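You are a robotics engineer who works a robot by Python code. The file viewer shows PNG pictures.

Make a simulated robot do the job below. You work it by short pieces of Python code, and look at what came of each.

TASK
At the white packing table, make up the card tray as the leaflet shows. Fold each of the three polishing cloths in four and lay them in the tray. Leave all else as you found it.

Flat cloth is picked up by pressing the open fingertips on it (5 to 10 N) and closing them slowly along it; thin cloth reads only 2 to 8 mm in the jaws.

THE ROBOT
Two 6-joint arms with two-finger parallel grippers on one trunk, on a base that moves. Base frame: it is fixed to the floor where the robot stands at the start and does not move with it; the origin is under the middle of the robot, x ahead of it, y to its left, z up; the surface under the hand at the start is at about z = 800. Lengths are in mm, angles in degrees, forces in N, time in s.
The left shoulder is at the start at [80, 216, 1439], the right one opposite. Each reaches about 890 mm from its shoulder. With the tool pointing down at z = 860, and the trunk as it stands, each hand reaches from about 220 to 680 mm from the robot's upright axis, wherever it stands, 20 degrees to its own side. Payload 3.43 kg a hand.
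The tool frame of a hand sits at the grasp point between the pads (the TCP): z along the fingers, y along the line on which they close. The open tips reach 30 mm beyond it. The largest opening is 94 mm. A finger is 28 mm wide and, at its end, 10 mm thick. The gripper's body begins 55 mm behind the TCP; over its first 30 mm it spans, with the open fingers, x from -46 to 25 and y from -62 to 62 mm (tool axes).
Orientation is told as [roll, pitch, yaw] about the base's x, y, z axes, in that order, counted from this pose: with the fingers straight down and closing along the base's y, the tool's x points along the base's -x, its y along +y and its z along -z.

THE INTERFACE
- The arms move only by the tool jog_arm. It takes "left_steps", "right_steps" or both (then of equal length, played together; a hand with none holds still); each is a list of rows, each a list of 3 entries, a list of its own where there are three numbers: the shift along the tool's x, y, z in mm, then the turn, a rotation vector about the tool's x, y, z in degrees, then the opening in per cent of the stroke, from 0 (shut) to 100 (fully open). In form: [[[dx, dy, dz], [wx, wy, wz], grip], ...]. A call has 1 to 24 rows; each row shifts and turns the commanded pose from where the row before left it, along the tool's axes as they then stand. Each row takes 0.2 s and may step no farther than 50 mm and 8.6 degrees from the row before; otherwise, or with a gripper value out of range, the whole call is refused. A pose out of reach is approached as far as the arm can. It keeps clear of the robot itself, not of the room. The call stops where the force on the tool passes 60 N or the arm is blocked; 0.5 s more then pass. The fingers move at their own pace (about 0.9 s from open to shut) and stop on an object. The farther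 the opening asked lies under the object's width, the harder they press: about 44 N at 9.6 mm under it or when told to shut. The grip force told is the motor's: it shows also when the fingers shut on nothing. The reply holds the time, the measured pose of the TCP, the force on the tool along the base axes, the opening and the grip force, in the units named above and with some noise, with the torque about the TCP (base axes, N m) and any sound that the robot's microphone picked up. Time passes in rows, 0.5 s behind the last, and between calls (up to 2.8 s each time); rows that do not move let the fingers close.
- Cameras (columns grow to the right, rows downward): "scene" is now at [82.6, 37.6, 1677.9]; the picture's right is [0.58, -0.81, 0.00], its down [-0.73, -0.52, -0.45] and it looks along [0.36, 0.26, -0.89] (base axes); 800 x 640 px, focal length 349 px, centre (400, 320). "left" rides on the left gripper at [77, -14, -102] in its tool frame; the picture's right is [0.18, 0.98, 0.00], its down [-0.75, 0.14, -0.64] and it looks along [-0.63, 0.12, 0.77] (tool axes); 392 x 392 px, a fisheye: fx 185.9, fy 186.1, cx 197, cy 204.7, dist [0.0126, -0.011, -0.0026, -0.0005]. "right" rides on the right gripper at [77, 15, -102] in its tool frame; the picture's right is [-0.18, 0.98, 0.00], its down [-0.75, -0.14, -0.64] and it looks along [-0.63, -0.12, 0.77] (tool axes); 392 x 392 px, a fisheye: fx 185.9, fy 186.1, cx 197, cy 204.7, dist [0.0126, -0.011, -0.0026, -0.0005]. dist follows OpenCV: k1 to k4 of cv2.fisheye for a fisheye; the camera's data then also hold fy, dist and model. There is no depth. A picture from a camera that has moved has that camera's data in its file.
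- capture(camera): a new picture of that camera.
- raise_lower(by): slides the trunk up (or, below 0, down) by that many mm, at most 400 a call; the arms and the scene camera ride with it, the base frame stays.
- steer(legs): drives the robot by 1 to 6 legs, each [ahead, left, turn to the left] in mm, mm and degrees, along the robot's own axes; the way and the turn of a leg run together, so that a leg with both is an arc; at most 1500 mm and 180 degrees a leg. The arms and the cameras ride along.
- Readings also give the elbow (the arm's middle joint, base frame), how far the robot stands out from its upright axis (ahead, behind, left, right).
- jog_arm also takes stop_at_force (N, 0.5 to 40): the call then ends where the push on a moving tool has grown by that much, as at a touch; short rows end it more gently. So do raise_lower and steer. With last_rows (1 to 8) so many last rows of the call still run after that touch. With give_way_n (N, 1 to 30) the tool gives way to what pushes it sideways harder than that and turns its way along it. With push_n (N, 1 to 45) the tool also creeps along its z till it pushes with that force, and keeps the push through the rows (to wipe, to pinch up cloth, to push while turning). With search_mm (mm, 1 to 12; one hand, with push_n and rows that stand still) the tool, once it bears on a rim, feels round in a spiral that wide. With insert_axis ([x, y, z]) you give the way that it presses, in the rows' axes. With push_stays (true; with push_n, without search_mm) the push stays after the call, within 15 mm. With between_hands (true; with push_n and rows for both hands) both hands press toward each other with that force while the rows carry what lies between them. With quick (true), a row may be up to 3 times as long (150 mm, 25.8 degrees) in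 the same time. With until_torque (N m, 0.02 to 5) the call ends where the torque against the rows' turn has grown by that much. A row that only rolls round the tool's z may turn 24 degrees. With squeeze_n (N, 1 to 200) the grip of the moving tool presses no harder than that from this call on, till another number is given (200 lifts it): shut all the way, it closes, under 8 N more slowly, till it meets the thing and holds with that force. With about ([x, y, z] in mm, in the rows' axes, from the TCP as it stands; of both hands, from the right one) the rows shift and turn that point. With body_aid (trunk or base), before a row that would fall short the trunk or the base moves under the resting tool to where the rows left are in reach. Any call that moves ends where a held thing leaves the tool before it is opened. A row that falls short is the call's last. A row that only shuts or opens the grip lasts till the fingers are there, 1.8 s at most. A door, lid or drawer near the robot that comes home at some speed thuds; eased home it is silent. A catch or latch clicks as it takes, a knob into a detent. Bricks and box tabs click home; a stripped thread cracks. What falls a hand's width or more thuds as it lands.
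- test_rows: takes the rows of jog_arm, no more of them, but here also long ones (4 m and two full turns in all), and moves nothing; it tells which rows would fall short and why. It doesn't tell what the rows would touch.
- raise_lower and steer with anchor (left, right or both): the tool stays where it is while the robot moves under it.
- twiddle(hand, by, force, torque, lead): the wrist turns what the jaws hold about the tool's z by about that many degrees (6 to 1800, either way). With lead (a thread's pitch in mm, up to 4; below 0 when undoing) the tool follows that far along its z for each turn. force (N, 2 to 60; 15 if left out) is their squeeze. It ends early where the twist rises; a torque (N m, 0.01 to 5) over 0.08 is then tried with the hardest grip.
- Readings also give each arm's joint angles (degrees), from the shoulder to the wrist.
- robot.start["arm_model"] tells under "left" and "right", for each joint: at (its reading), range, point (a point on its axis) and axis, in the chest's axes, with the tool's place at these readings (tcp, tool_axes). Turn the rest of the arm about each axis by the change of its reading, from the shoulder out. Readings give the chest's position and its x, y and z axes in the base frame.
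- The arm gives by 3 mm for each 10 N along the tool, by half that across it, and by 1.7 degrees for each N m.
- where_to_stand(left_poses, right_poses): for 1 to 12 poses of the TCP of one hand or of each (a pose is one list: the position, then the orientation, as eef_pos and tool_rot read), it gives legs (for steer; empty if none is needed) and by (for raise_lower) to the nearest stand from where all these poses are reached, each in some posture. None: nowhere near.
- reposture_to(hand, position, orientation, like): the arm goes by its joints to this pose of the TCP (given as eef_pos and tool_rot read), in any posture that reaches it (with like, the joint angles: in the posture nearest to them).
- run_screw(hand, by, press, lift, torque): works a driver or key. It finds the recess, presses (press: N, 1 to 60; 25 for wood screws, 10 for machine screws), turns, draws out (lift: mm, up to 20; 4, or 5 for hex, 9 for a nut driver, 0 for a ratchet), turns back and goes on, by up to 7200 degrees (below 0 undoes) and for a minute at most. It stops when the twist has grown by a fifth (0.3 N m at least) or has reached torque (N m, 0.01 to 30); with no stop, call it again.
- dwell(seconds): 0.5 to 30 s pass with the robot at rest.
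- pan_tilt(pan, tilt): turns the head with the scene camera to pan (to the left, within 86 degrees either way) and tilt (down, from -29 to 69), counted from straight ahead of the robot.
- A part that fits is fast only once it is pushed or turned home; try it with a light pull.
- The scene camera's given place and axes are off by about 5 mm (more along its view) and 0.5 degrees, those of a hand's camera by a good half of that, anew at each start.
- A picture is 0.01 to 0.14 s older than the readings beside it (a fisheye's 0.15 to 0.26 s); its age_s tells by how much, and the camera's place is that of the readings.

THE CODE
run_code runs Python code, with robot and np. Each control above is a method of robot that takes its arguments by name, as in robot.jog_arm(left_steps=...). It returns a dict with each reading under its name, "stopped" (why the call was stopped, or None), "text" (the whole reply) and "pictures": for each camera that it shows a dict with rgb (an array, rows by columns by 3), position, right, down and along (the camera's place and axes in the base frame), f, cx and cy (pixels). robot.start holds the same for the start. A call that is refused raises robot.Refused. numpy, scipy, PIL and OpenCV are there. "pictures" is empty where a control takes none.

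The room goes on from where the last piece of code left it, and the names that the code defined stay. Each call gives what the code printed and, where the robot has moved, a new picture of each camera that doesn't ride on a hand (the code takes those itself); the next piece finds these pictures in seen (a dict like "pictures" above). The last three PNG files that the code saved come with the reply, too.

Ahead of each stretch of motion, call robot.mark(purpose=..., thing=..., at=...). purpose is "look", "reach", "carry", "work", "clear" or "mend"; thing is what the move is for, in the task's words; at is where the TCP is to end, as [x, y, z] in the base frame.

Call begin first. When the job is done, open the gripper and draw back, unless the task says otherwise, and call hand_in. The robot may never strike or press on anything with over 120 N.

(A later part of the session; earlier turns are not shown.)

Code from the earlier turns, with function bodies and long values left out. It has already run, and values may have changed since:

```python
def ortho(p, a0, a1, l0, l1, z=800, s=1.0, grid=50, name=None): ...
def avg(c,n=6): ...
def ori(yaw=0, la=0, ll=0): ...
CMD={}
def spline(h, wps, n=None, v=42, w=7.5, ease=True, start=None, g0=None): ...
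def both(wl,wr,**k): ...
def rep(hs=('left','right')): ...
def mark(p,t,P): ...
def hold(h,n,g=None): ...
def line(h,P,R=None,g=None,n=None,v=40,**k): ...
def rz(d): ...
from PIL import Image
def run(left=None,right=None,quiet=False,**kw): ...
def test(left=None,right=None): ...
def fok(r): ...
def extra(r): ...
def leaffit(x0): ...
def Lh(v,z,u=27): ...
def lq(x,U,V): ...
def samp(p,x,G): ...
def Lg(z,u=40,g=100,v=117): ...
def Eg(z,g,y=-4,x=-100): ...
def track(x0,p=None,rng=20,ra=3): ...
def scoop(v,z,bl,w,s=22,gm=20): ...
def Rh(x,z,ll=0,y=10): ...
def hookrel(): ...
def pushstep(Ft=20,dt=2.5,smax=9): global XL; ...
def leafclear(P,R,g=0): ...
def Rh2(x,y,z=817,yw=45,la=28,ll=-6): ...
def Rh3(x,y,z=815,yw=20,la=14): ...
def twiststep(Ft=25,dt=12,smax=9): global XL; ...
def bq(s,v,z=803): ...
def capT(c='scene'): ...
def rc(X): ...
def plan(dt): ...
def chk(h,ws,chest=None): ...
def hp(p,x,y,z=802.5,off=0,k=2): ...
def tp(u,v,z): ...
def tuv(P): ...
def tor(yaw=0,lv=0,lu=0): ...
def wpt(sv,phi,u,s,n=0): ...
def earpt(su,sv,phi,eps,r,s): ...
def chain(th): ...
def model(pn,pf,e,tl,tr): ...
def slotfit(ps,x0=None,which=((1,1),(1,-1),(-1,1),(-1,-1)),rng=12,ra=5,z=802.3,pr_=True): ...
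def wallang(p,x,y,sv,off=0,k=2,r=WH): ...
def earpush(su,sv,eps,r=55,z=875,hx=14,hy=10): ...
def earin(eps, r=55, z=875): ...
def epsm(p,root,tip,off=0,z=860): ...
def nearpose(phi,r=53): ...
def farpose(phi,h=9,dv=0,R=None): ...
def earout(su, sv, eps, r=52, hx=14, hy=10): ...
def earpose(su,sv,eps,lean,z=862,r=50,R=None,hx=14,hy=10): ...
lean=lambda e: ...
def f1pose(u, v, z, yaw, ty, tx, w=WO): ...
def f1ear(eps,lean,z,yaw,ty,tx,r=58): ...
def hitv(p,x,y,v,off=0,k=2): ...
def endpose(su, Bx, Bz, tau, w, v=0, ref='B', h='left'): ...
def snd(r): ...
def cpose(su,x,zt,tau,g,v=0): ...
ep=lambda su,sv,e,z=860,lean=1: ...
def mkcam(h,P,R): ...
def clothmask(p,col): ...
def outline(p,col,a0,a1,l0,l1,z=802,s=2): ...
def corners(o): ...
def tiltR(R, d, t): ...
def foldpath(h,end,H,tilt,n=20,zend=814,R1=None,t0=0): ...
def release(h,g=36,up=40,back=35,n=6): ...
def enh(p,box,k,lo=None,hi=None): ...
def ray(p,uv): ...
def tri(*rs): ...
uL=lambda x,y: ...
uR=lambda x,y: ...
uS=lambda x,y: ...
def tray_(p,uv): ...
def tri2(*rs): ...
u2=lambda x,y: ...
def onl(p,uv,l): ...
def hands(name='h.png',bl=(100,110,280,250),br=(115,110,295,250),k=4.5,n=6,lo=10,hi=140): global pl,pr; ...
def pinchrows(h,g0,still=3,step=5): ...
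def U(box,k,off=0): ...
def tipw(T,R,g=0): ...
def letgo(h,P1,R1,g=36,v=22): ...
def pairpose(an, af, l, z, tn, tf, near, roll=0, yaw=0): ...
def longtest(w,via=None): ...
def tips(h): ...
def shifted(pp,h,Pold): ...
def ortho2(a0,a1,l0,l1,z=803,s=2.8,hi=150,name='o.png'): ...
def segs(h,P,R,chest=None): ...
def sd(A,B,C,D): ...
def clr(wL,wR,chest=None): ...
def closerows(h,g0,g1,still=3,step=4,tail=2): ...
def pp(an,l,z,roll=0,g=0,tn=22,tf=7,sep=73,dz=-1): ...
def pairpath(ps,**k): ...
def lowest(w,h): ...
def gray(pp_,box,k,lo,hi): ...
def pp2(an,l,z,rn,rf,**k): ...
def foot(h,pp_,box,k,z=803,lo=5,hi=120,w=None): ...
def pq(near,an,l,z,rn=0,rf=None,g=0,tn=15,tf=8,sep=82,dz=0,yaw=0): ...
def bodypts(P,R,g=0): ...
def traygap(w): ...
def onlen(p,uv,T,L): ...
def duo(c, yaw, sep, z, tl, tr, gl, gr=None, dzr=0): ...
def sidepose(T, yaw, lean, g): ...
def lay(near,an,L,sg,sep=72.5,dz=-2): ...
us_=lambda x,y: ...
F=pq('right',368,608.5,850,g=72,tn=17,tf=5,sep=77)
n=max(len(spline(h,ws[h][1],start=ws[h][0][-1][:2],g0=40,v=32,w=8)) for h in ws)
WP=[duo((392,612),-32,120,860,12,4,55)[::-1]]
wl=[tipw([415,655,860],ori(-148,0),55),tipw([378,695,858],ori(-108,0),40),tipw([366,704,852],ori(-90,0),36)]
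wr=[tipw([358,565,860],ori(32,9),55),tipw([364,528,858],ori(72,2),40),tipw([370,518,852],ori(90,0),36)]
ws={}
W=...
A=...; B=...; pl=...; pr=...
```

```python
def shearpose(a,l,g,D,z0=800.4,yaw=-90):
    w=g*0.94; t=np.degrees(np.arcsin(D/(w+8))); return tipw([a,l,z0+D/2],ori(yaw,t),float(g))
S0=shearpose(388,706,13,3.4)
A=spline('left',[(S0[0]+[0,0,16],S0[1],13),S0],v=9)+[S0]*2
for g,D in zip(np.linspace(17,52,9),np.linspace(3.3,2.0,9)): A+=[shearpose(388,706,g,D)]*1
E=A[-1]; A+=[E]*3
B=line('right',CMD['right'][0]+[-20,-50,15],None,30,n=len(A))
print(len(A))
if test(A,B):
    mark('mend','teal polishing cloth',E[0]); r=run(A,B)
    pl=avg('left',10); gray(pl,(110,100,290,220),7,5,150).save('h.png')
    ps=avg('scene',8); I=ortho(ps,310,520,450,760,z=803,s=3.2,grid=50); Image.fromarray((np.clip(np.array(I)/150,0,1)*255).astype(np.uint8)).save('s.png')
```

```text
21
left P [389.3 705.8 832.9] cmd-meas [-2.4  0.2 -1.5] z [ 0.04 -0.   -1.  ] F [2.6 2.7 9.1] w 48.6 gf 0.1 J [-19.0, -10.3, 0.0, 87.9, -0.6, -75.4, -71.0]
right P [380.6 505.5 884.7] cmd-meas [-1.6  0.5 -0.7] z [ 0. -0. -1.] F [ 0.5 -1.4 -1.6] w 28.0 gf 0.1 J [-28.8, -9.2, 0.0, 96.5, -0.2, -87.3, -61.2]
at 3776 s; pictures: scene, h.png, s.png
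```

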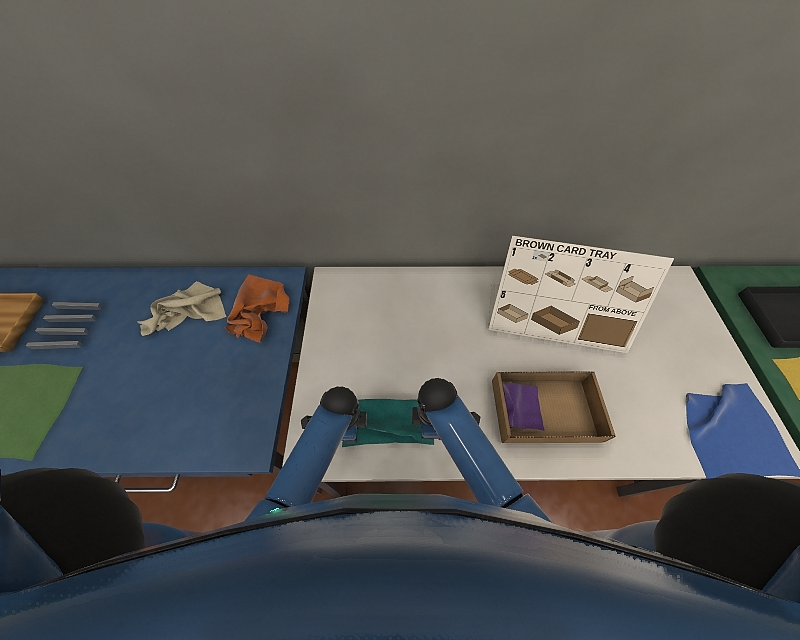

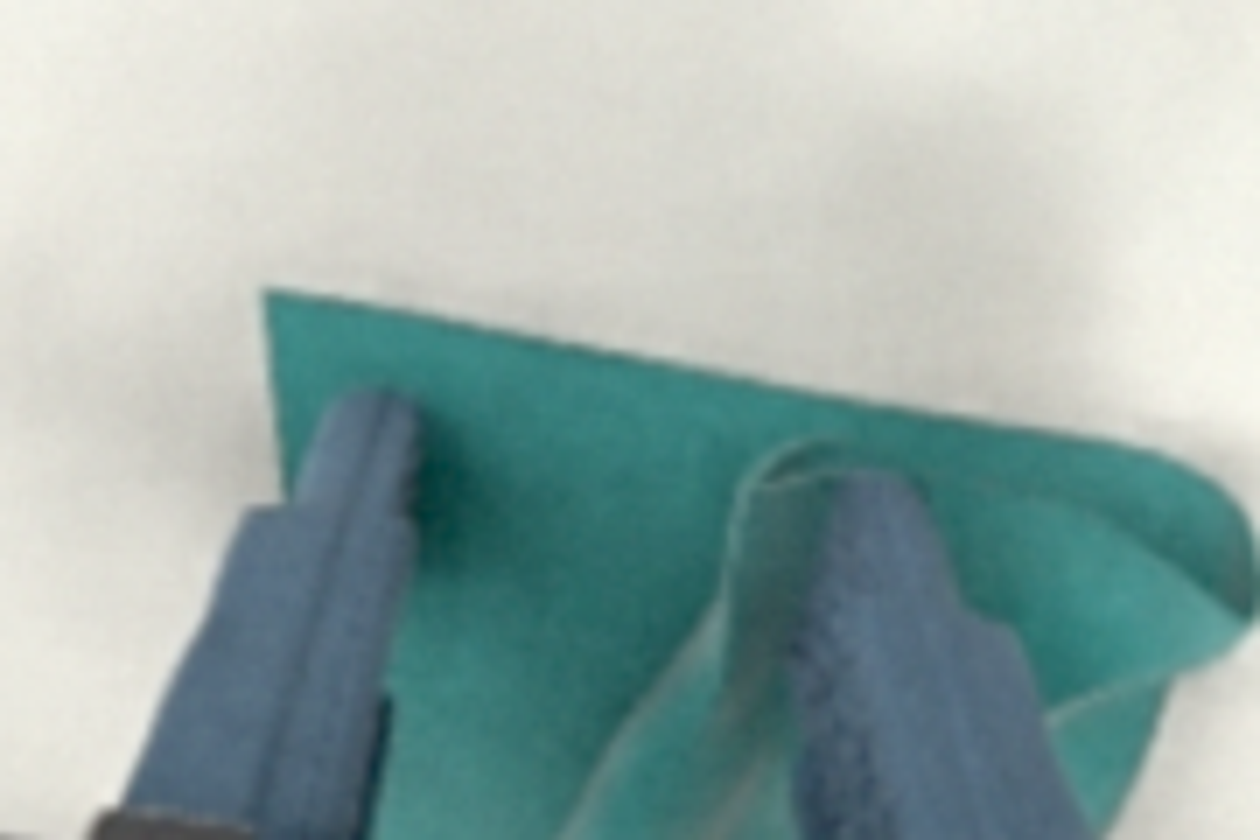

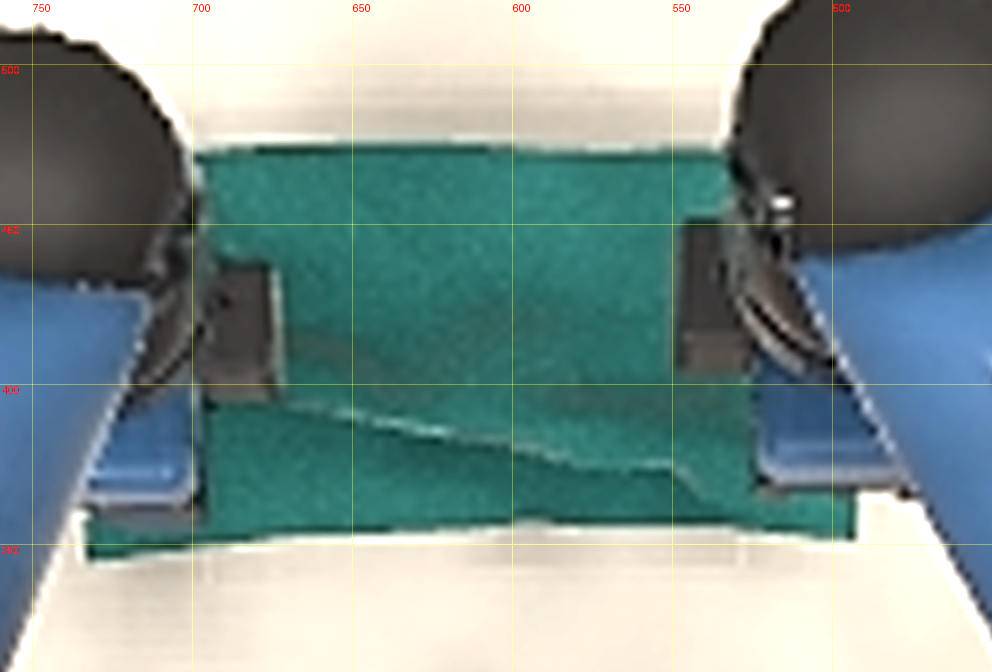

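```python
af=413.5
def cl(g,z=803.0,t=-1.0): return tipw([af-g*0.47,706,z],ori(-90,t),float(g))
A=[cl(52,802.2,0.8),cl(52)]+[cl(g) for g in (46,40,34,28,22,17,12,7,2,0,0,0,0)]
r=run(A)
pl=avg('left',10); gray(pl,(110,100,290,220),7,5,150).save('h.png')
I=ortho(pl,320,490,620,760,z=803,s=5,grid=25); Image.fromarray((np.clip(np.array(I)/150,0,1)*255).astype(np.uint8)).save('o.png')
```

```text
left P [415.2 706.4 833.5] cmd-meas [-1.2 -0.4 -0.5] z [-0.02  0.   -1.  ] F [-0.5  1.6  7.6] w 2.4 gf 30.2 J [-16.7, -4.7, 0.0, 82.6, 0.3, -78.8, -73.6]
at 3780 s; pictures: scene, h.png, o.png
```

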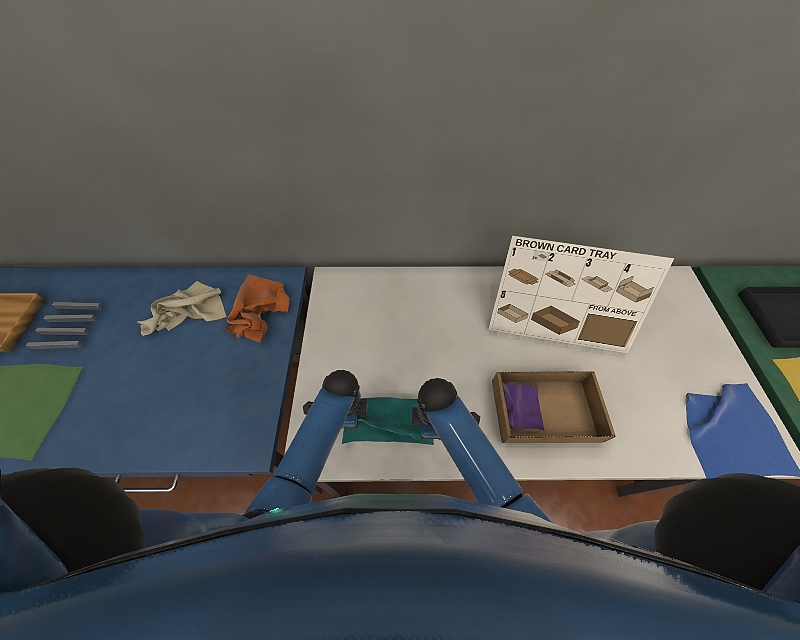

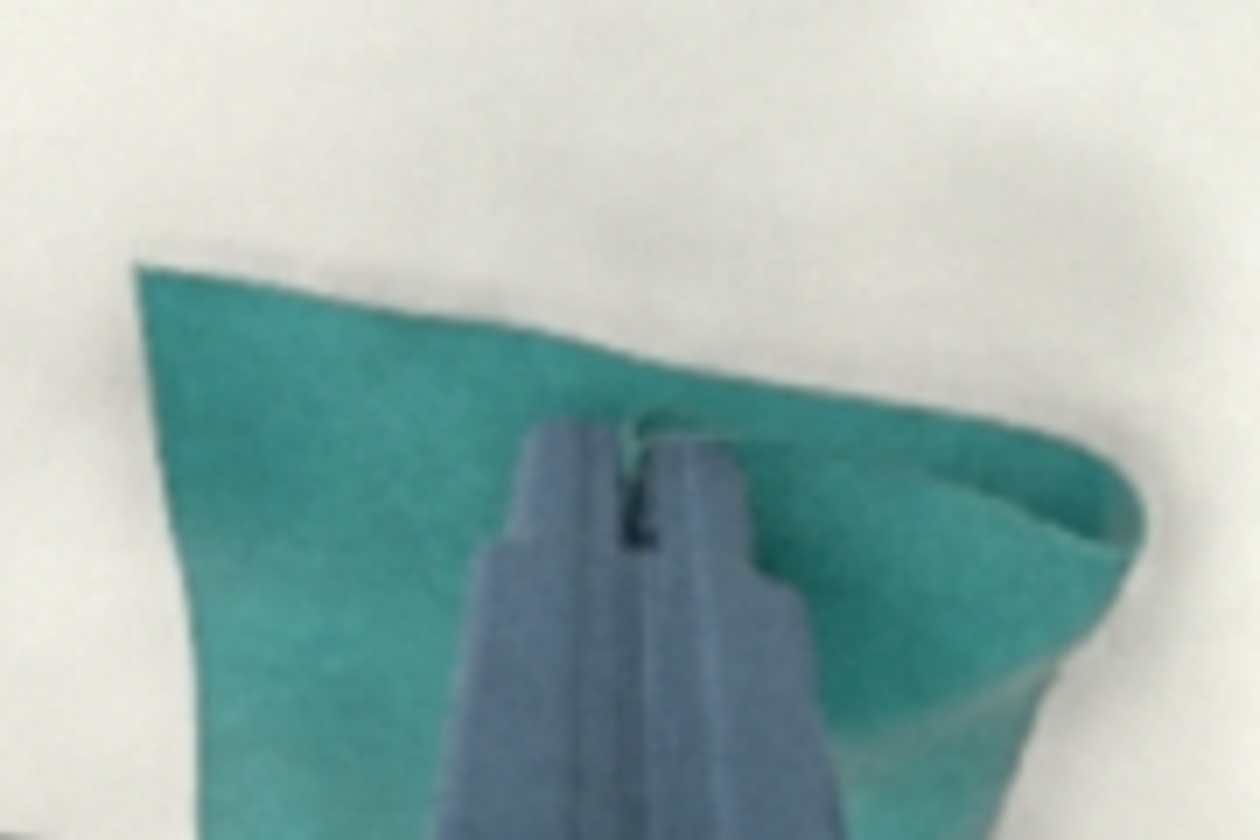

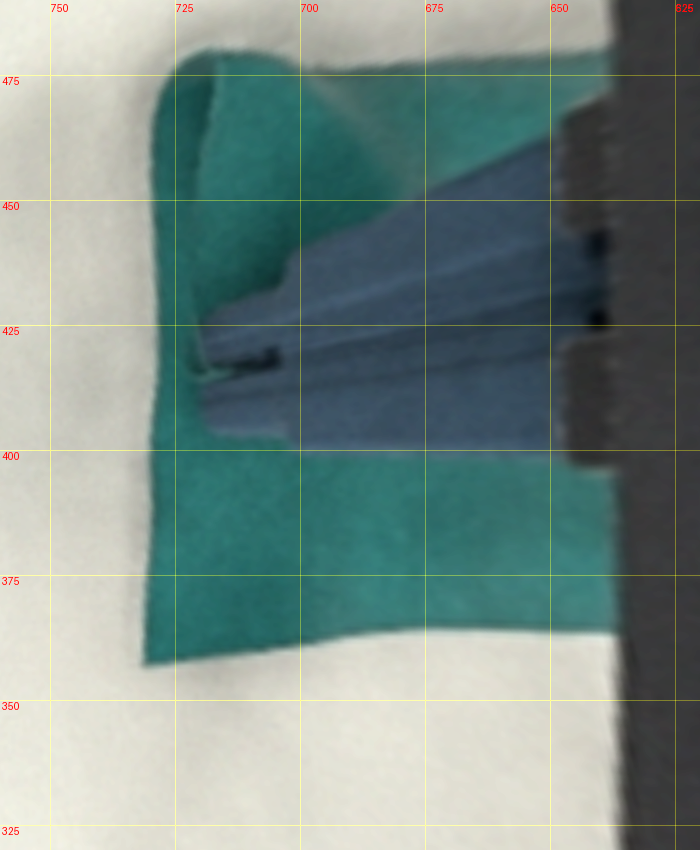

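```python
wl=[tipw([412,706,811],ori(-90,4),0),tipw([388,709,814],ori(-90,12),0),tipw([368,712,812],ori(-90,12),0),tipw([365,712,806.5],ori(-90,10),0)]
A=spline('left',wl,v=11,w=5); P,R,_=A[-1]
A+=[(P,R,0),(P+[0,0,0.5],R,12),(P+[0,0,2],R,18),(P+[0,0,6],R,24),(P+[0,0,14],R,30),(P+[0,0,26],R,36),(P+[0,0,40],R,40)]
if test(A):
    mark('mend','teal polishing cloth',P); r=run(A)
pl=avg('left',10); pr=avg('right',10)
A=gray(pl,(130,90,290,220),5.3,5,150); B=gray(pr,(115,90,275,220),5.3,5,150)
I=Image.new('RGB',(A.width*2,A.height)); I.paste(A,(0,0)); I.paste(B,(A.width,0)); I.save('h.png')
ps=avg('scene',8); I=ortho(ps,310,520,450,760,z=803,s=3.2,grid=50); Image.fromarray((np.clip(np.array(I)/150,0,1)*255).astype(np.uint8)).save('s.png')
ortho2(320,500,460,760,hi=170)
```

```text
left P [360.6 712.9 874.6] cmd-meas [-0.8 -0.9  1.4] z [ 0.18 -0.   -0.98] F [0.8 1.3 0.8] w 37.8 gf 0.0 J [-22.1, -20.5, 0.0, 103.3, -3.7, -73.4, -67.3]
at 3788 s; pictures: scene, h.png, s.png, o.png
```

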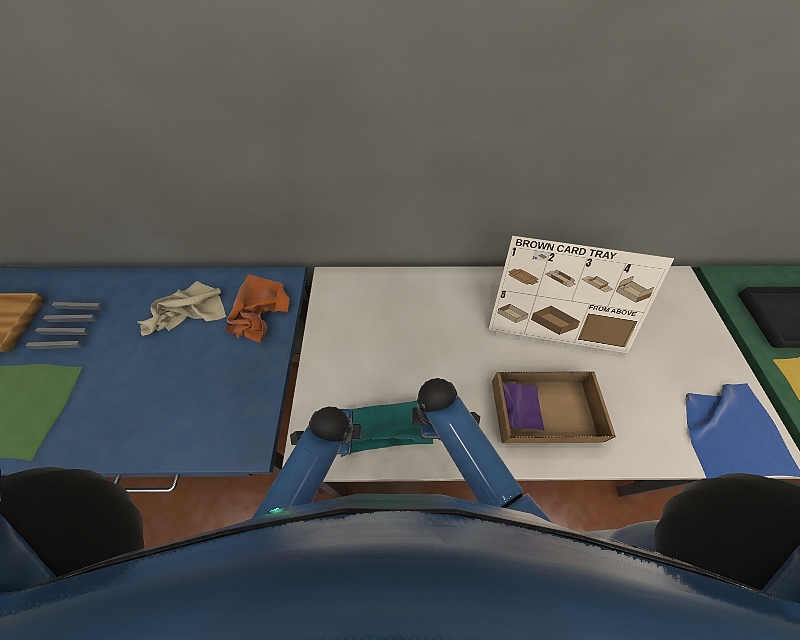

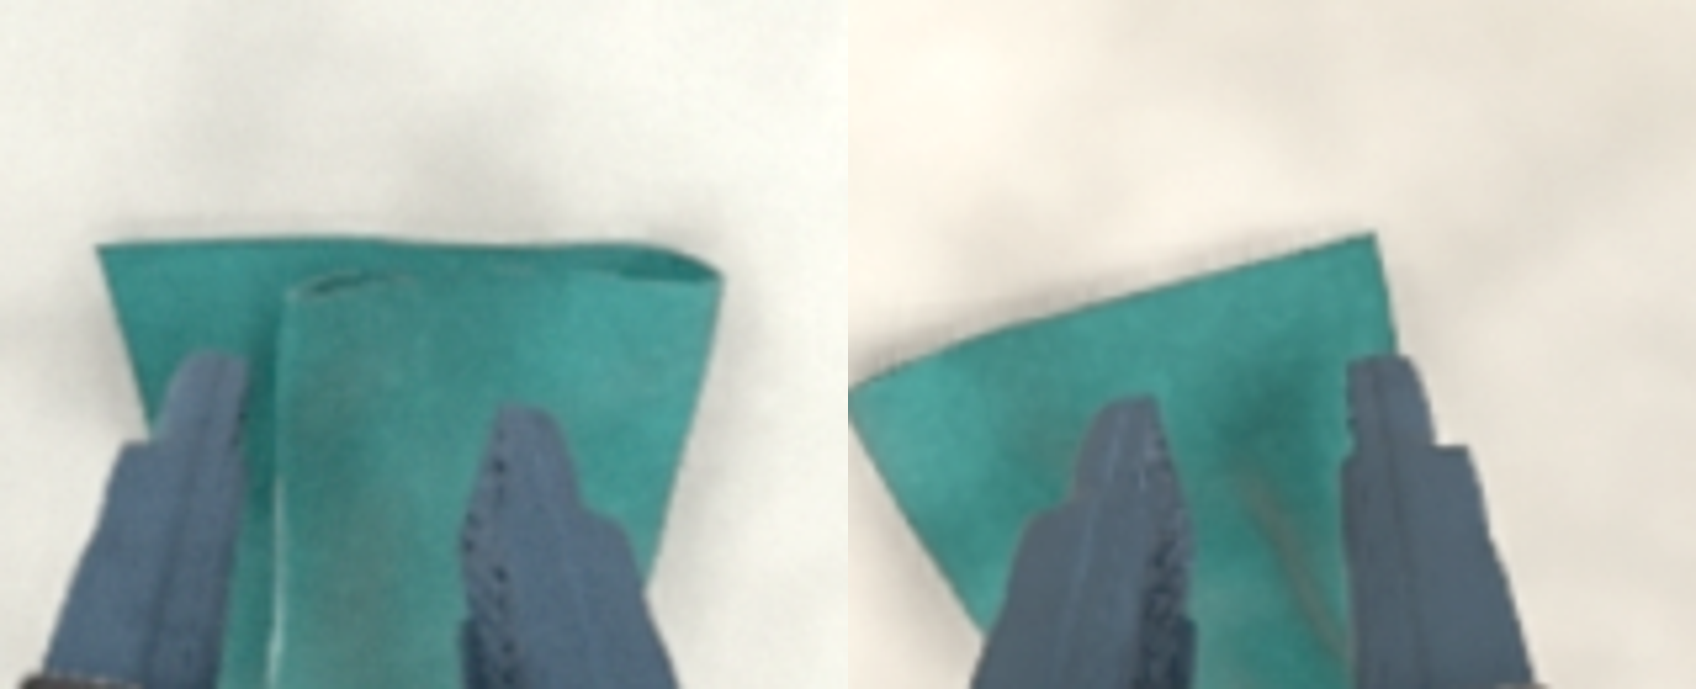

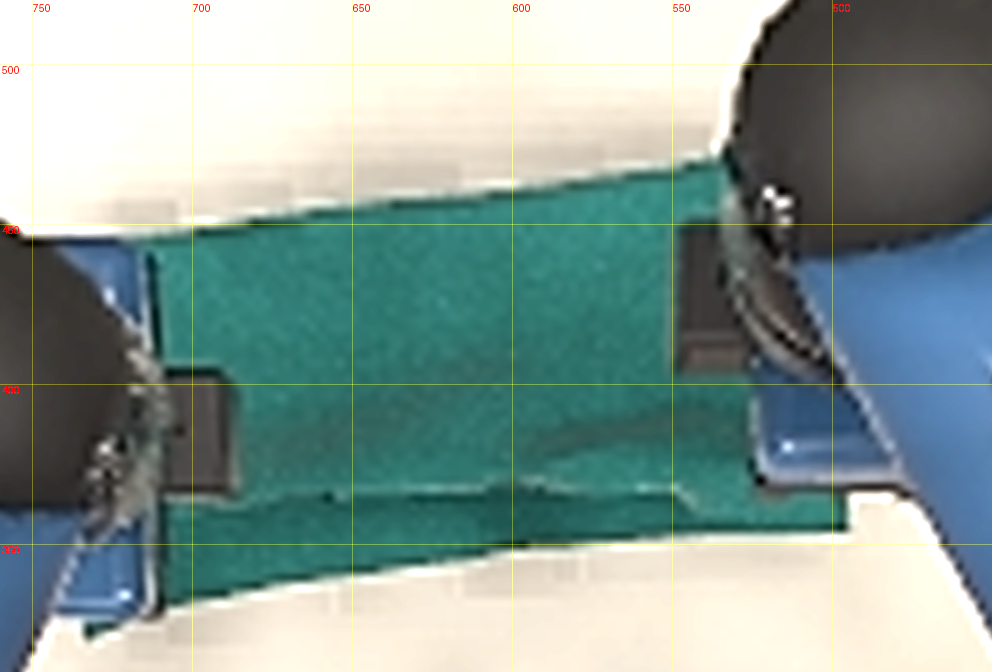

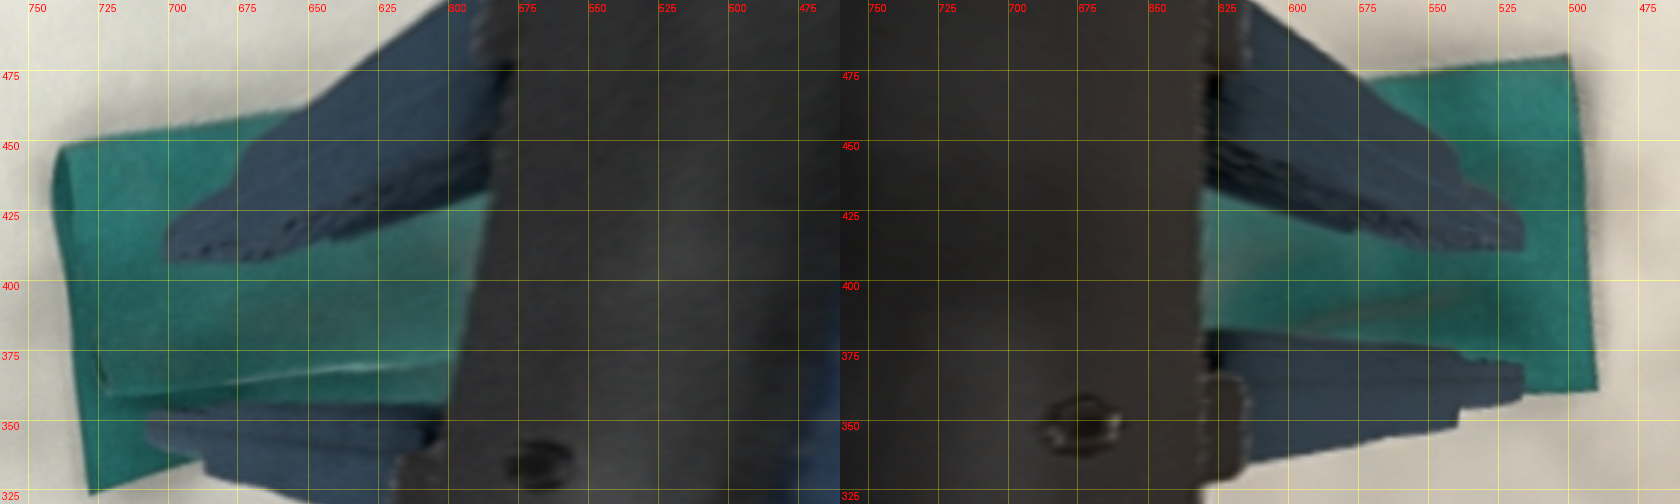

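```python
rep(['left','right'])
ps=avg('scene',6)
Image.fromarray(ps['rgb']).resize((1600,1280),Image.BICUBIC).save('s.png')
ortho(ps,250,600,420,800,z=803,s=3,grid=25,name='o.png')
hands(bl=(0,0,392,392),br=(0,0,392,392),k=2.4)
```

```text
left P [360.6 712.9 874.6] cmd-meas [-0.8 -0.9  1.4] z [ 0.18 -0.   -0.98] F [0.8 1.3 0.8] w 37.8 gf 0.0 J [-22.1, -20.5, 0.0, 103.3, -3.7, -73.4, -67.3]
right P [380.5 505.7 884.3] cmd-meas [-1.5  0.3 -0.3] z [ 0. -0. -1.] F [ 0.7 -1.3 -1.8] w 28.0 gf 0.0 J [-28.8, -9.2, 0.0, 96.4, -0.2, -87.3, -61.2]
at 3788 s; pictures: s.png, o.png, h.png
```

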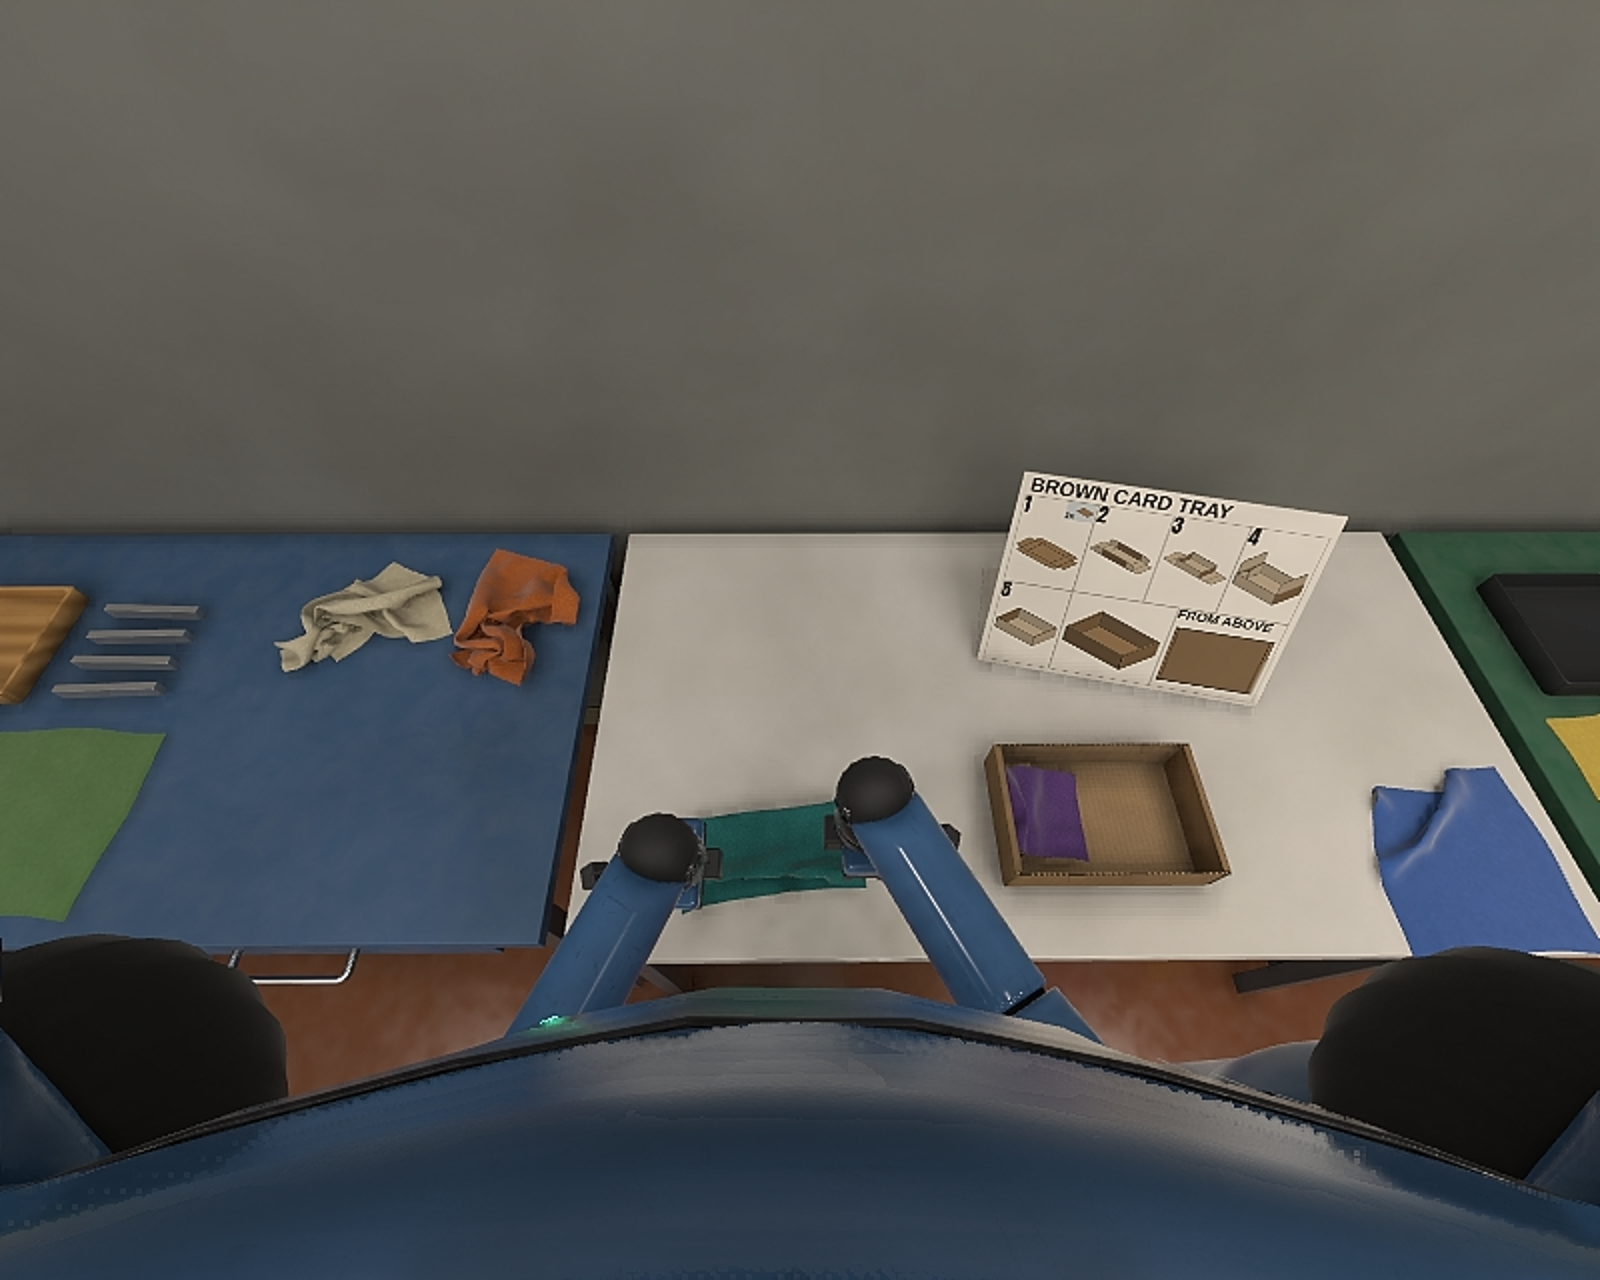

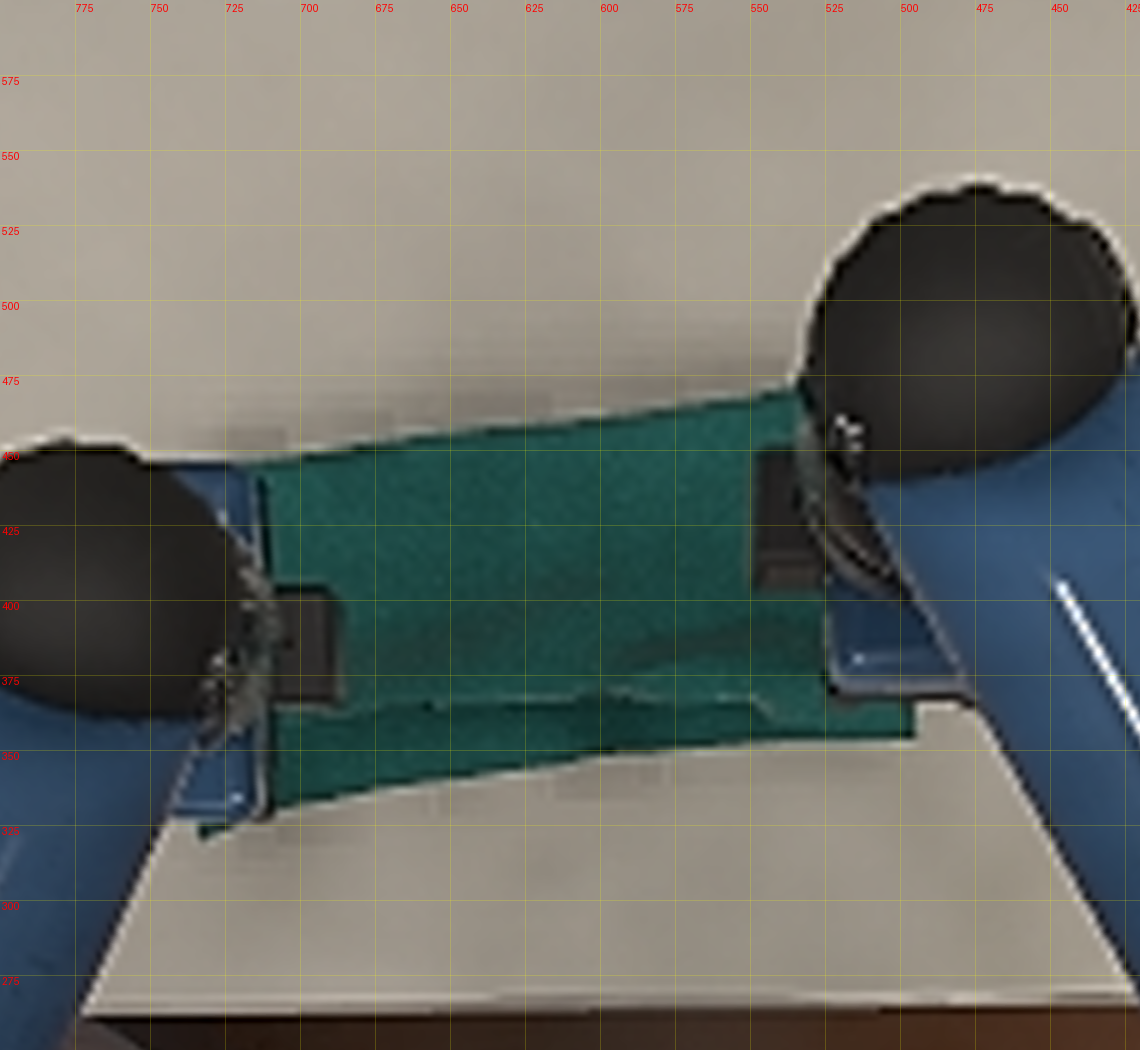

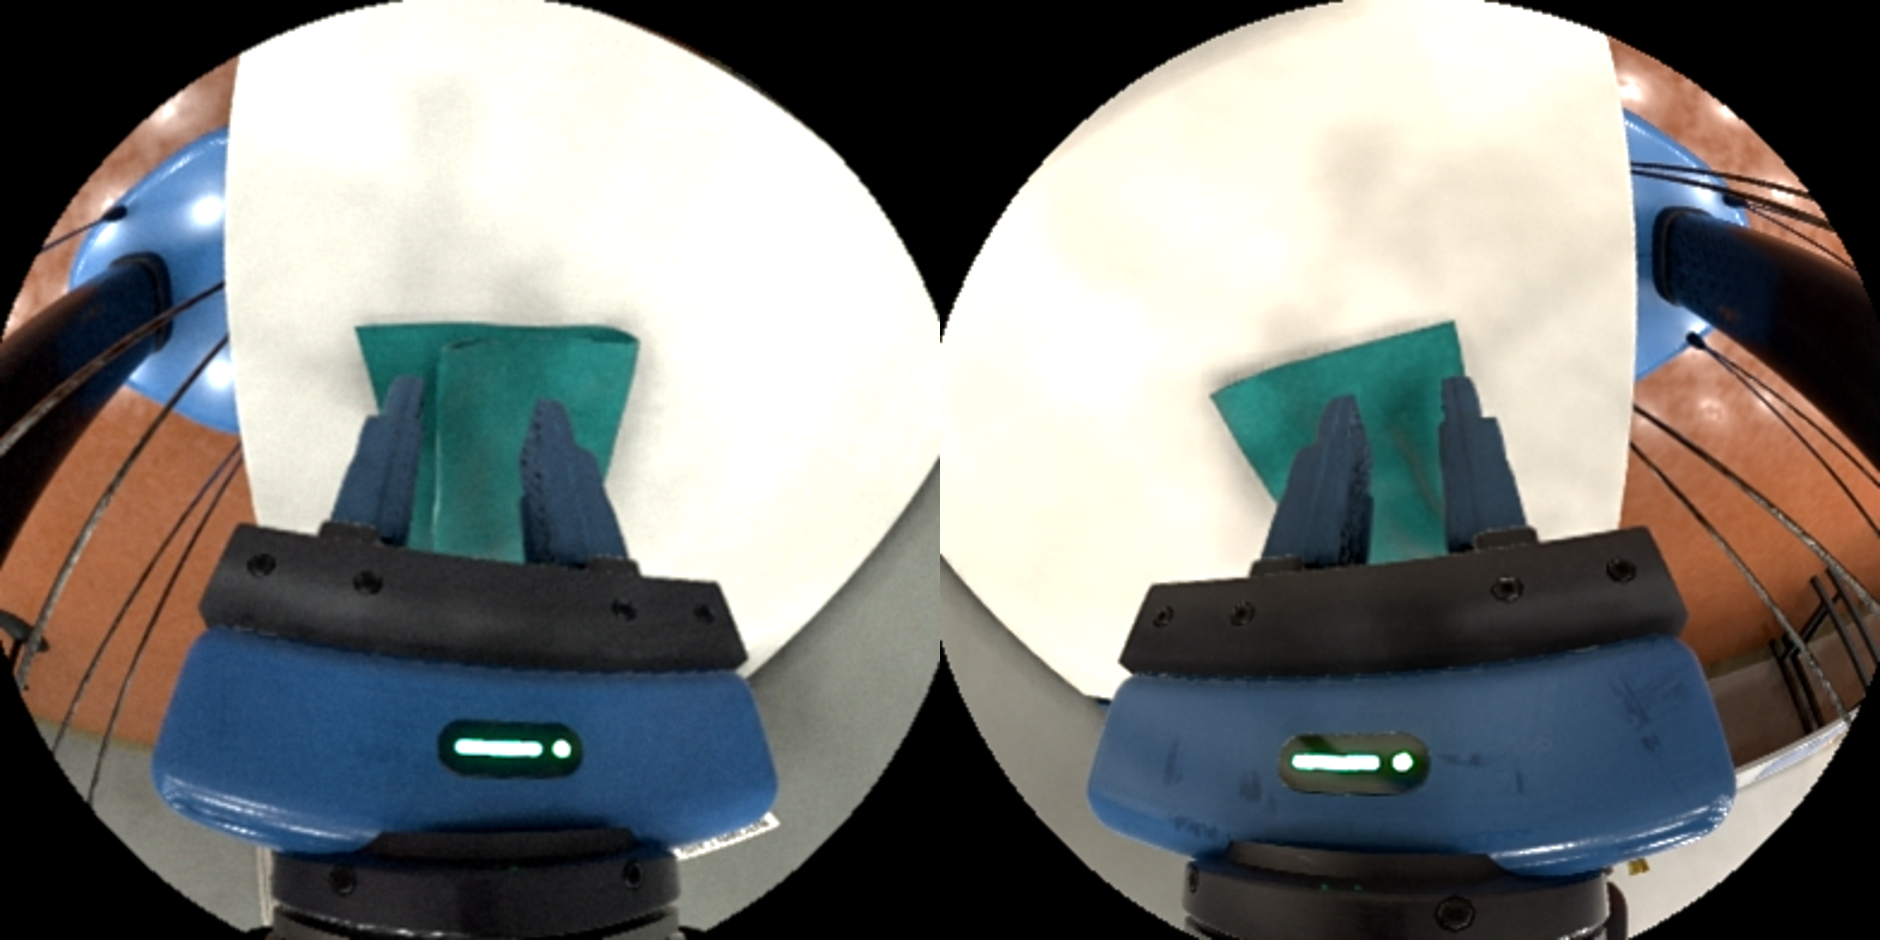

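```python
pl=avg('left',10); pr=avg('right',10)
A=ortho(pl,300,500,600,770,z=804,s=5,grid=25); B=ortho(pr,300,500,470,640,z=804,s=5,grid=25)
I=Image.new('RGB',(A.width+B.width,A.height)); I.paste(A,(0,0)); I.paste(B,(A.width,0)); Image.fromarray((np.clip(np.array(I)/110,0,1)*255).astype(np.uint8)).save('o.png')
gray(pl,(135,120,280,240),10,5,110).save('h.png')
```

```text
at 3788 s; pictures: o.png, h.png
```

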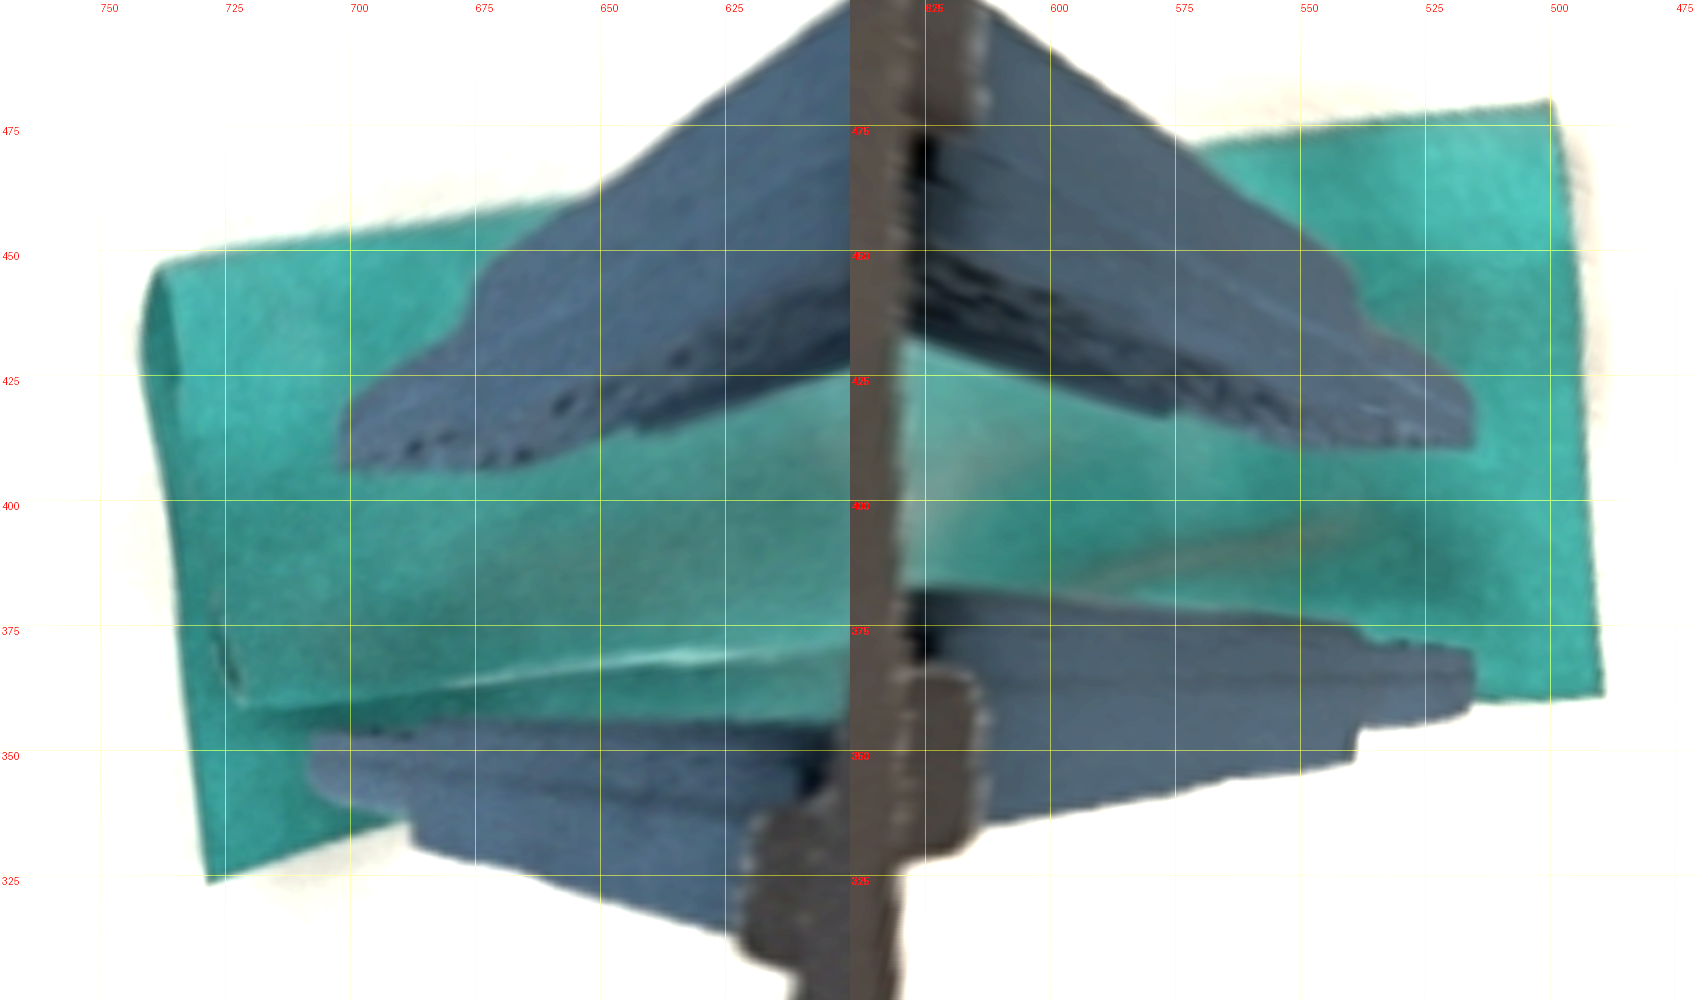

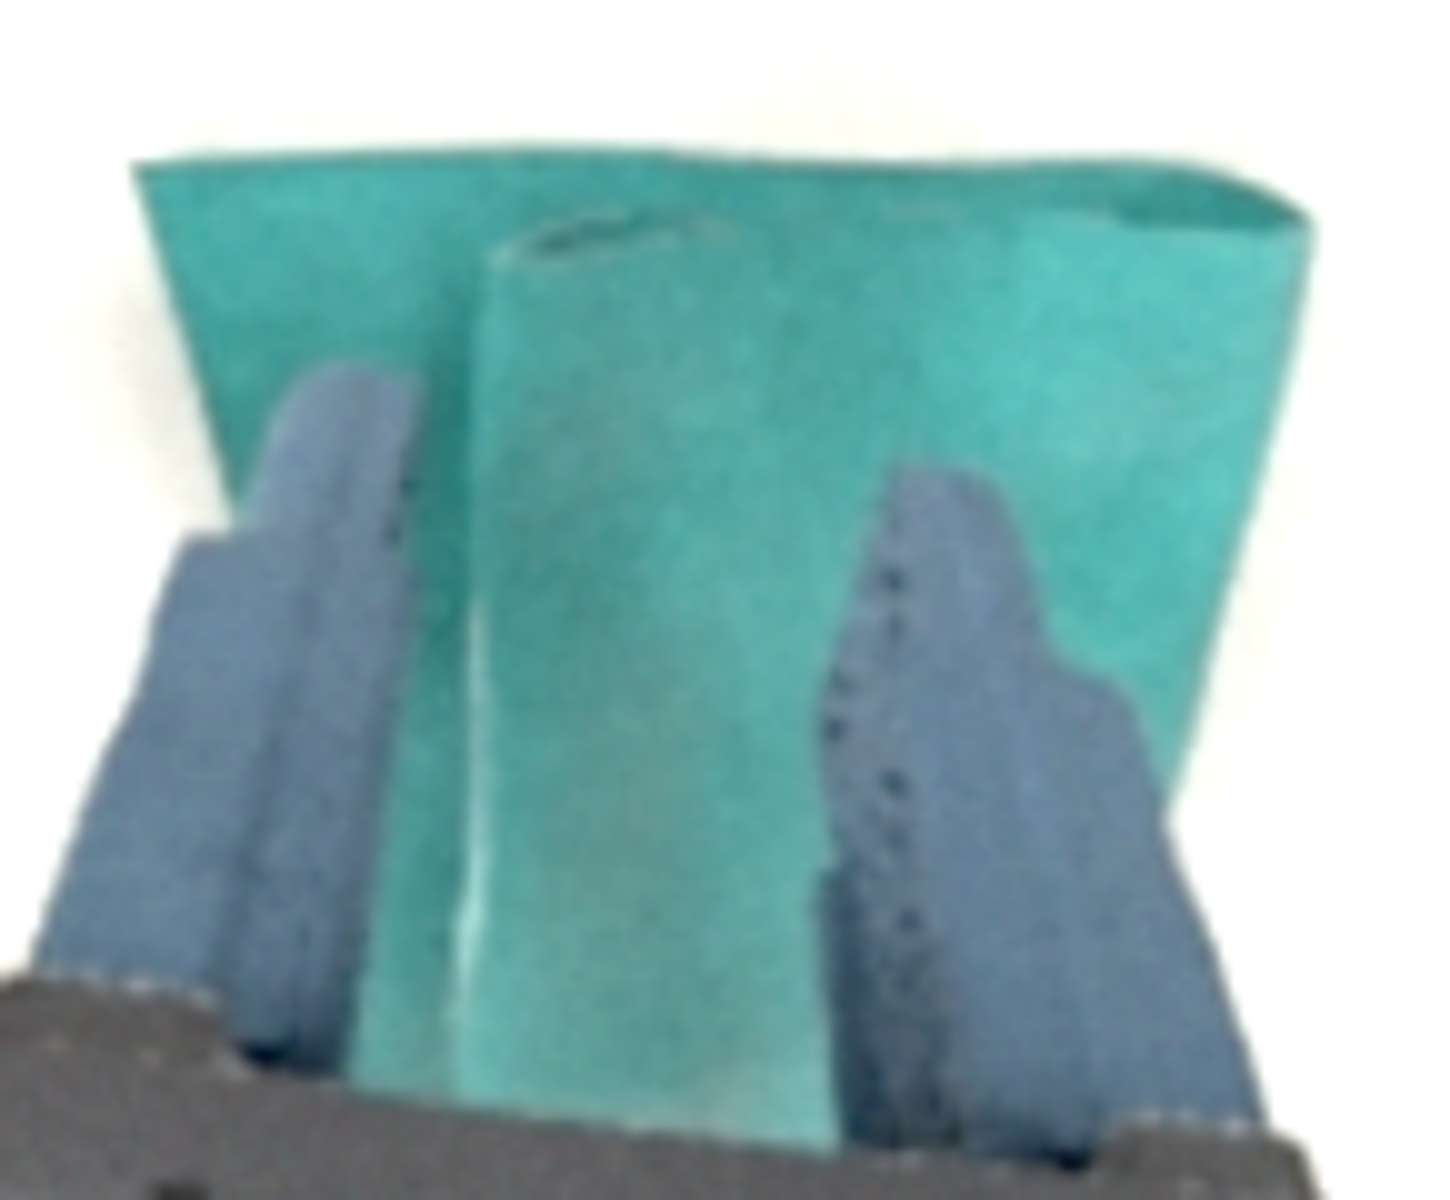

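```python
import linecache
print([ (j['range']) for j in robot.start['arm_model']['left']['joints']] if 'joints' in robot.start['arm_model']['left'] else robot.start['arm_model']['left'].keys())
Y6=rz(6); e6=Y6@np.array([1,0,0.])
def cl(g,z=803.0,t=-1.0,af=(370.5,707)): return tipw(np.r_[af,z]-e6*g*0.47,Y6@ori(-90,t),float(g))
A=spline('left',[cl(26,820),cl(26)],v=14)+[cl(26)]+[cl(g) for g in (21,16,11,6,2,0,0,0,0)]
Rp=tipw([401,514,801.6],ori(95),52)
B=spline('right',[(Rp[0]+[0,0,14],Rp[1],52),Rp],v=14); B+=[Rp]*(len(A)-len(B))
for la in(-10,-20,-30): print(la,chk('left',[tipw([380,707,822],Y6@ori(-90,la),0)])[0])
if test(A,B):
    mark('mend','teal polishing cloth',A[-1][0]); r=run(A,B)
    pl=avg('left',10); gray(pl,(140,130,260,220),10,5,110).save('h.png')
```

```text
dict_keys(['at', 'range', 'point', 'axis', 'slides', 'tcp', 'tool_axes'])
-10 [-16.  -5.  86.   4. -90. -69.   0.]
-20 [-13.   1.  77.   7. -97. -71.   0.]
-30 [ -12.    8.   65.    9. -102.  -73.    0.]
left P [372.3 707.5 833.4] cmd-meas [-1.3 -0.4 -0.4] z [-0.02  0.   -1.  ] F [-1.3  1.9  7.5] w 2.4 gf 40.9 J [-19.2, -10.9, 0.0, 88.5, 0.3, -78.9, -64.8]
right P [402.2 513.7 833. ] cmd-meas [-1.2  0.3 -1.4] z [-0.  0. -1.] F [-0.1 -0.1  3.1] w 49.0 gf 0.1 J [-27.9, -3.4, 0.0, 81.2, 0.2, -77.9, -66.9]
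at 3791 s; pictures: scene, h.png
```

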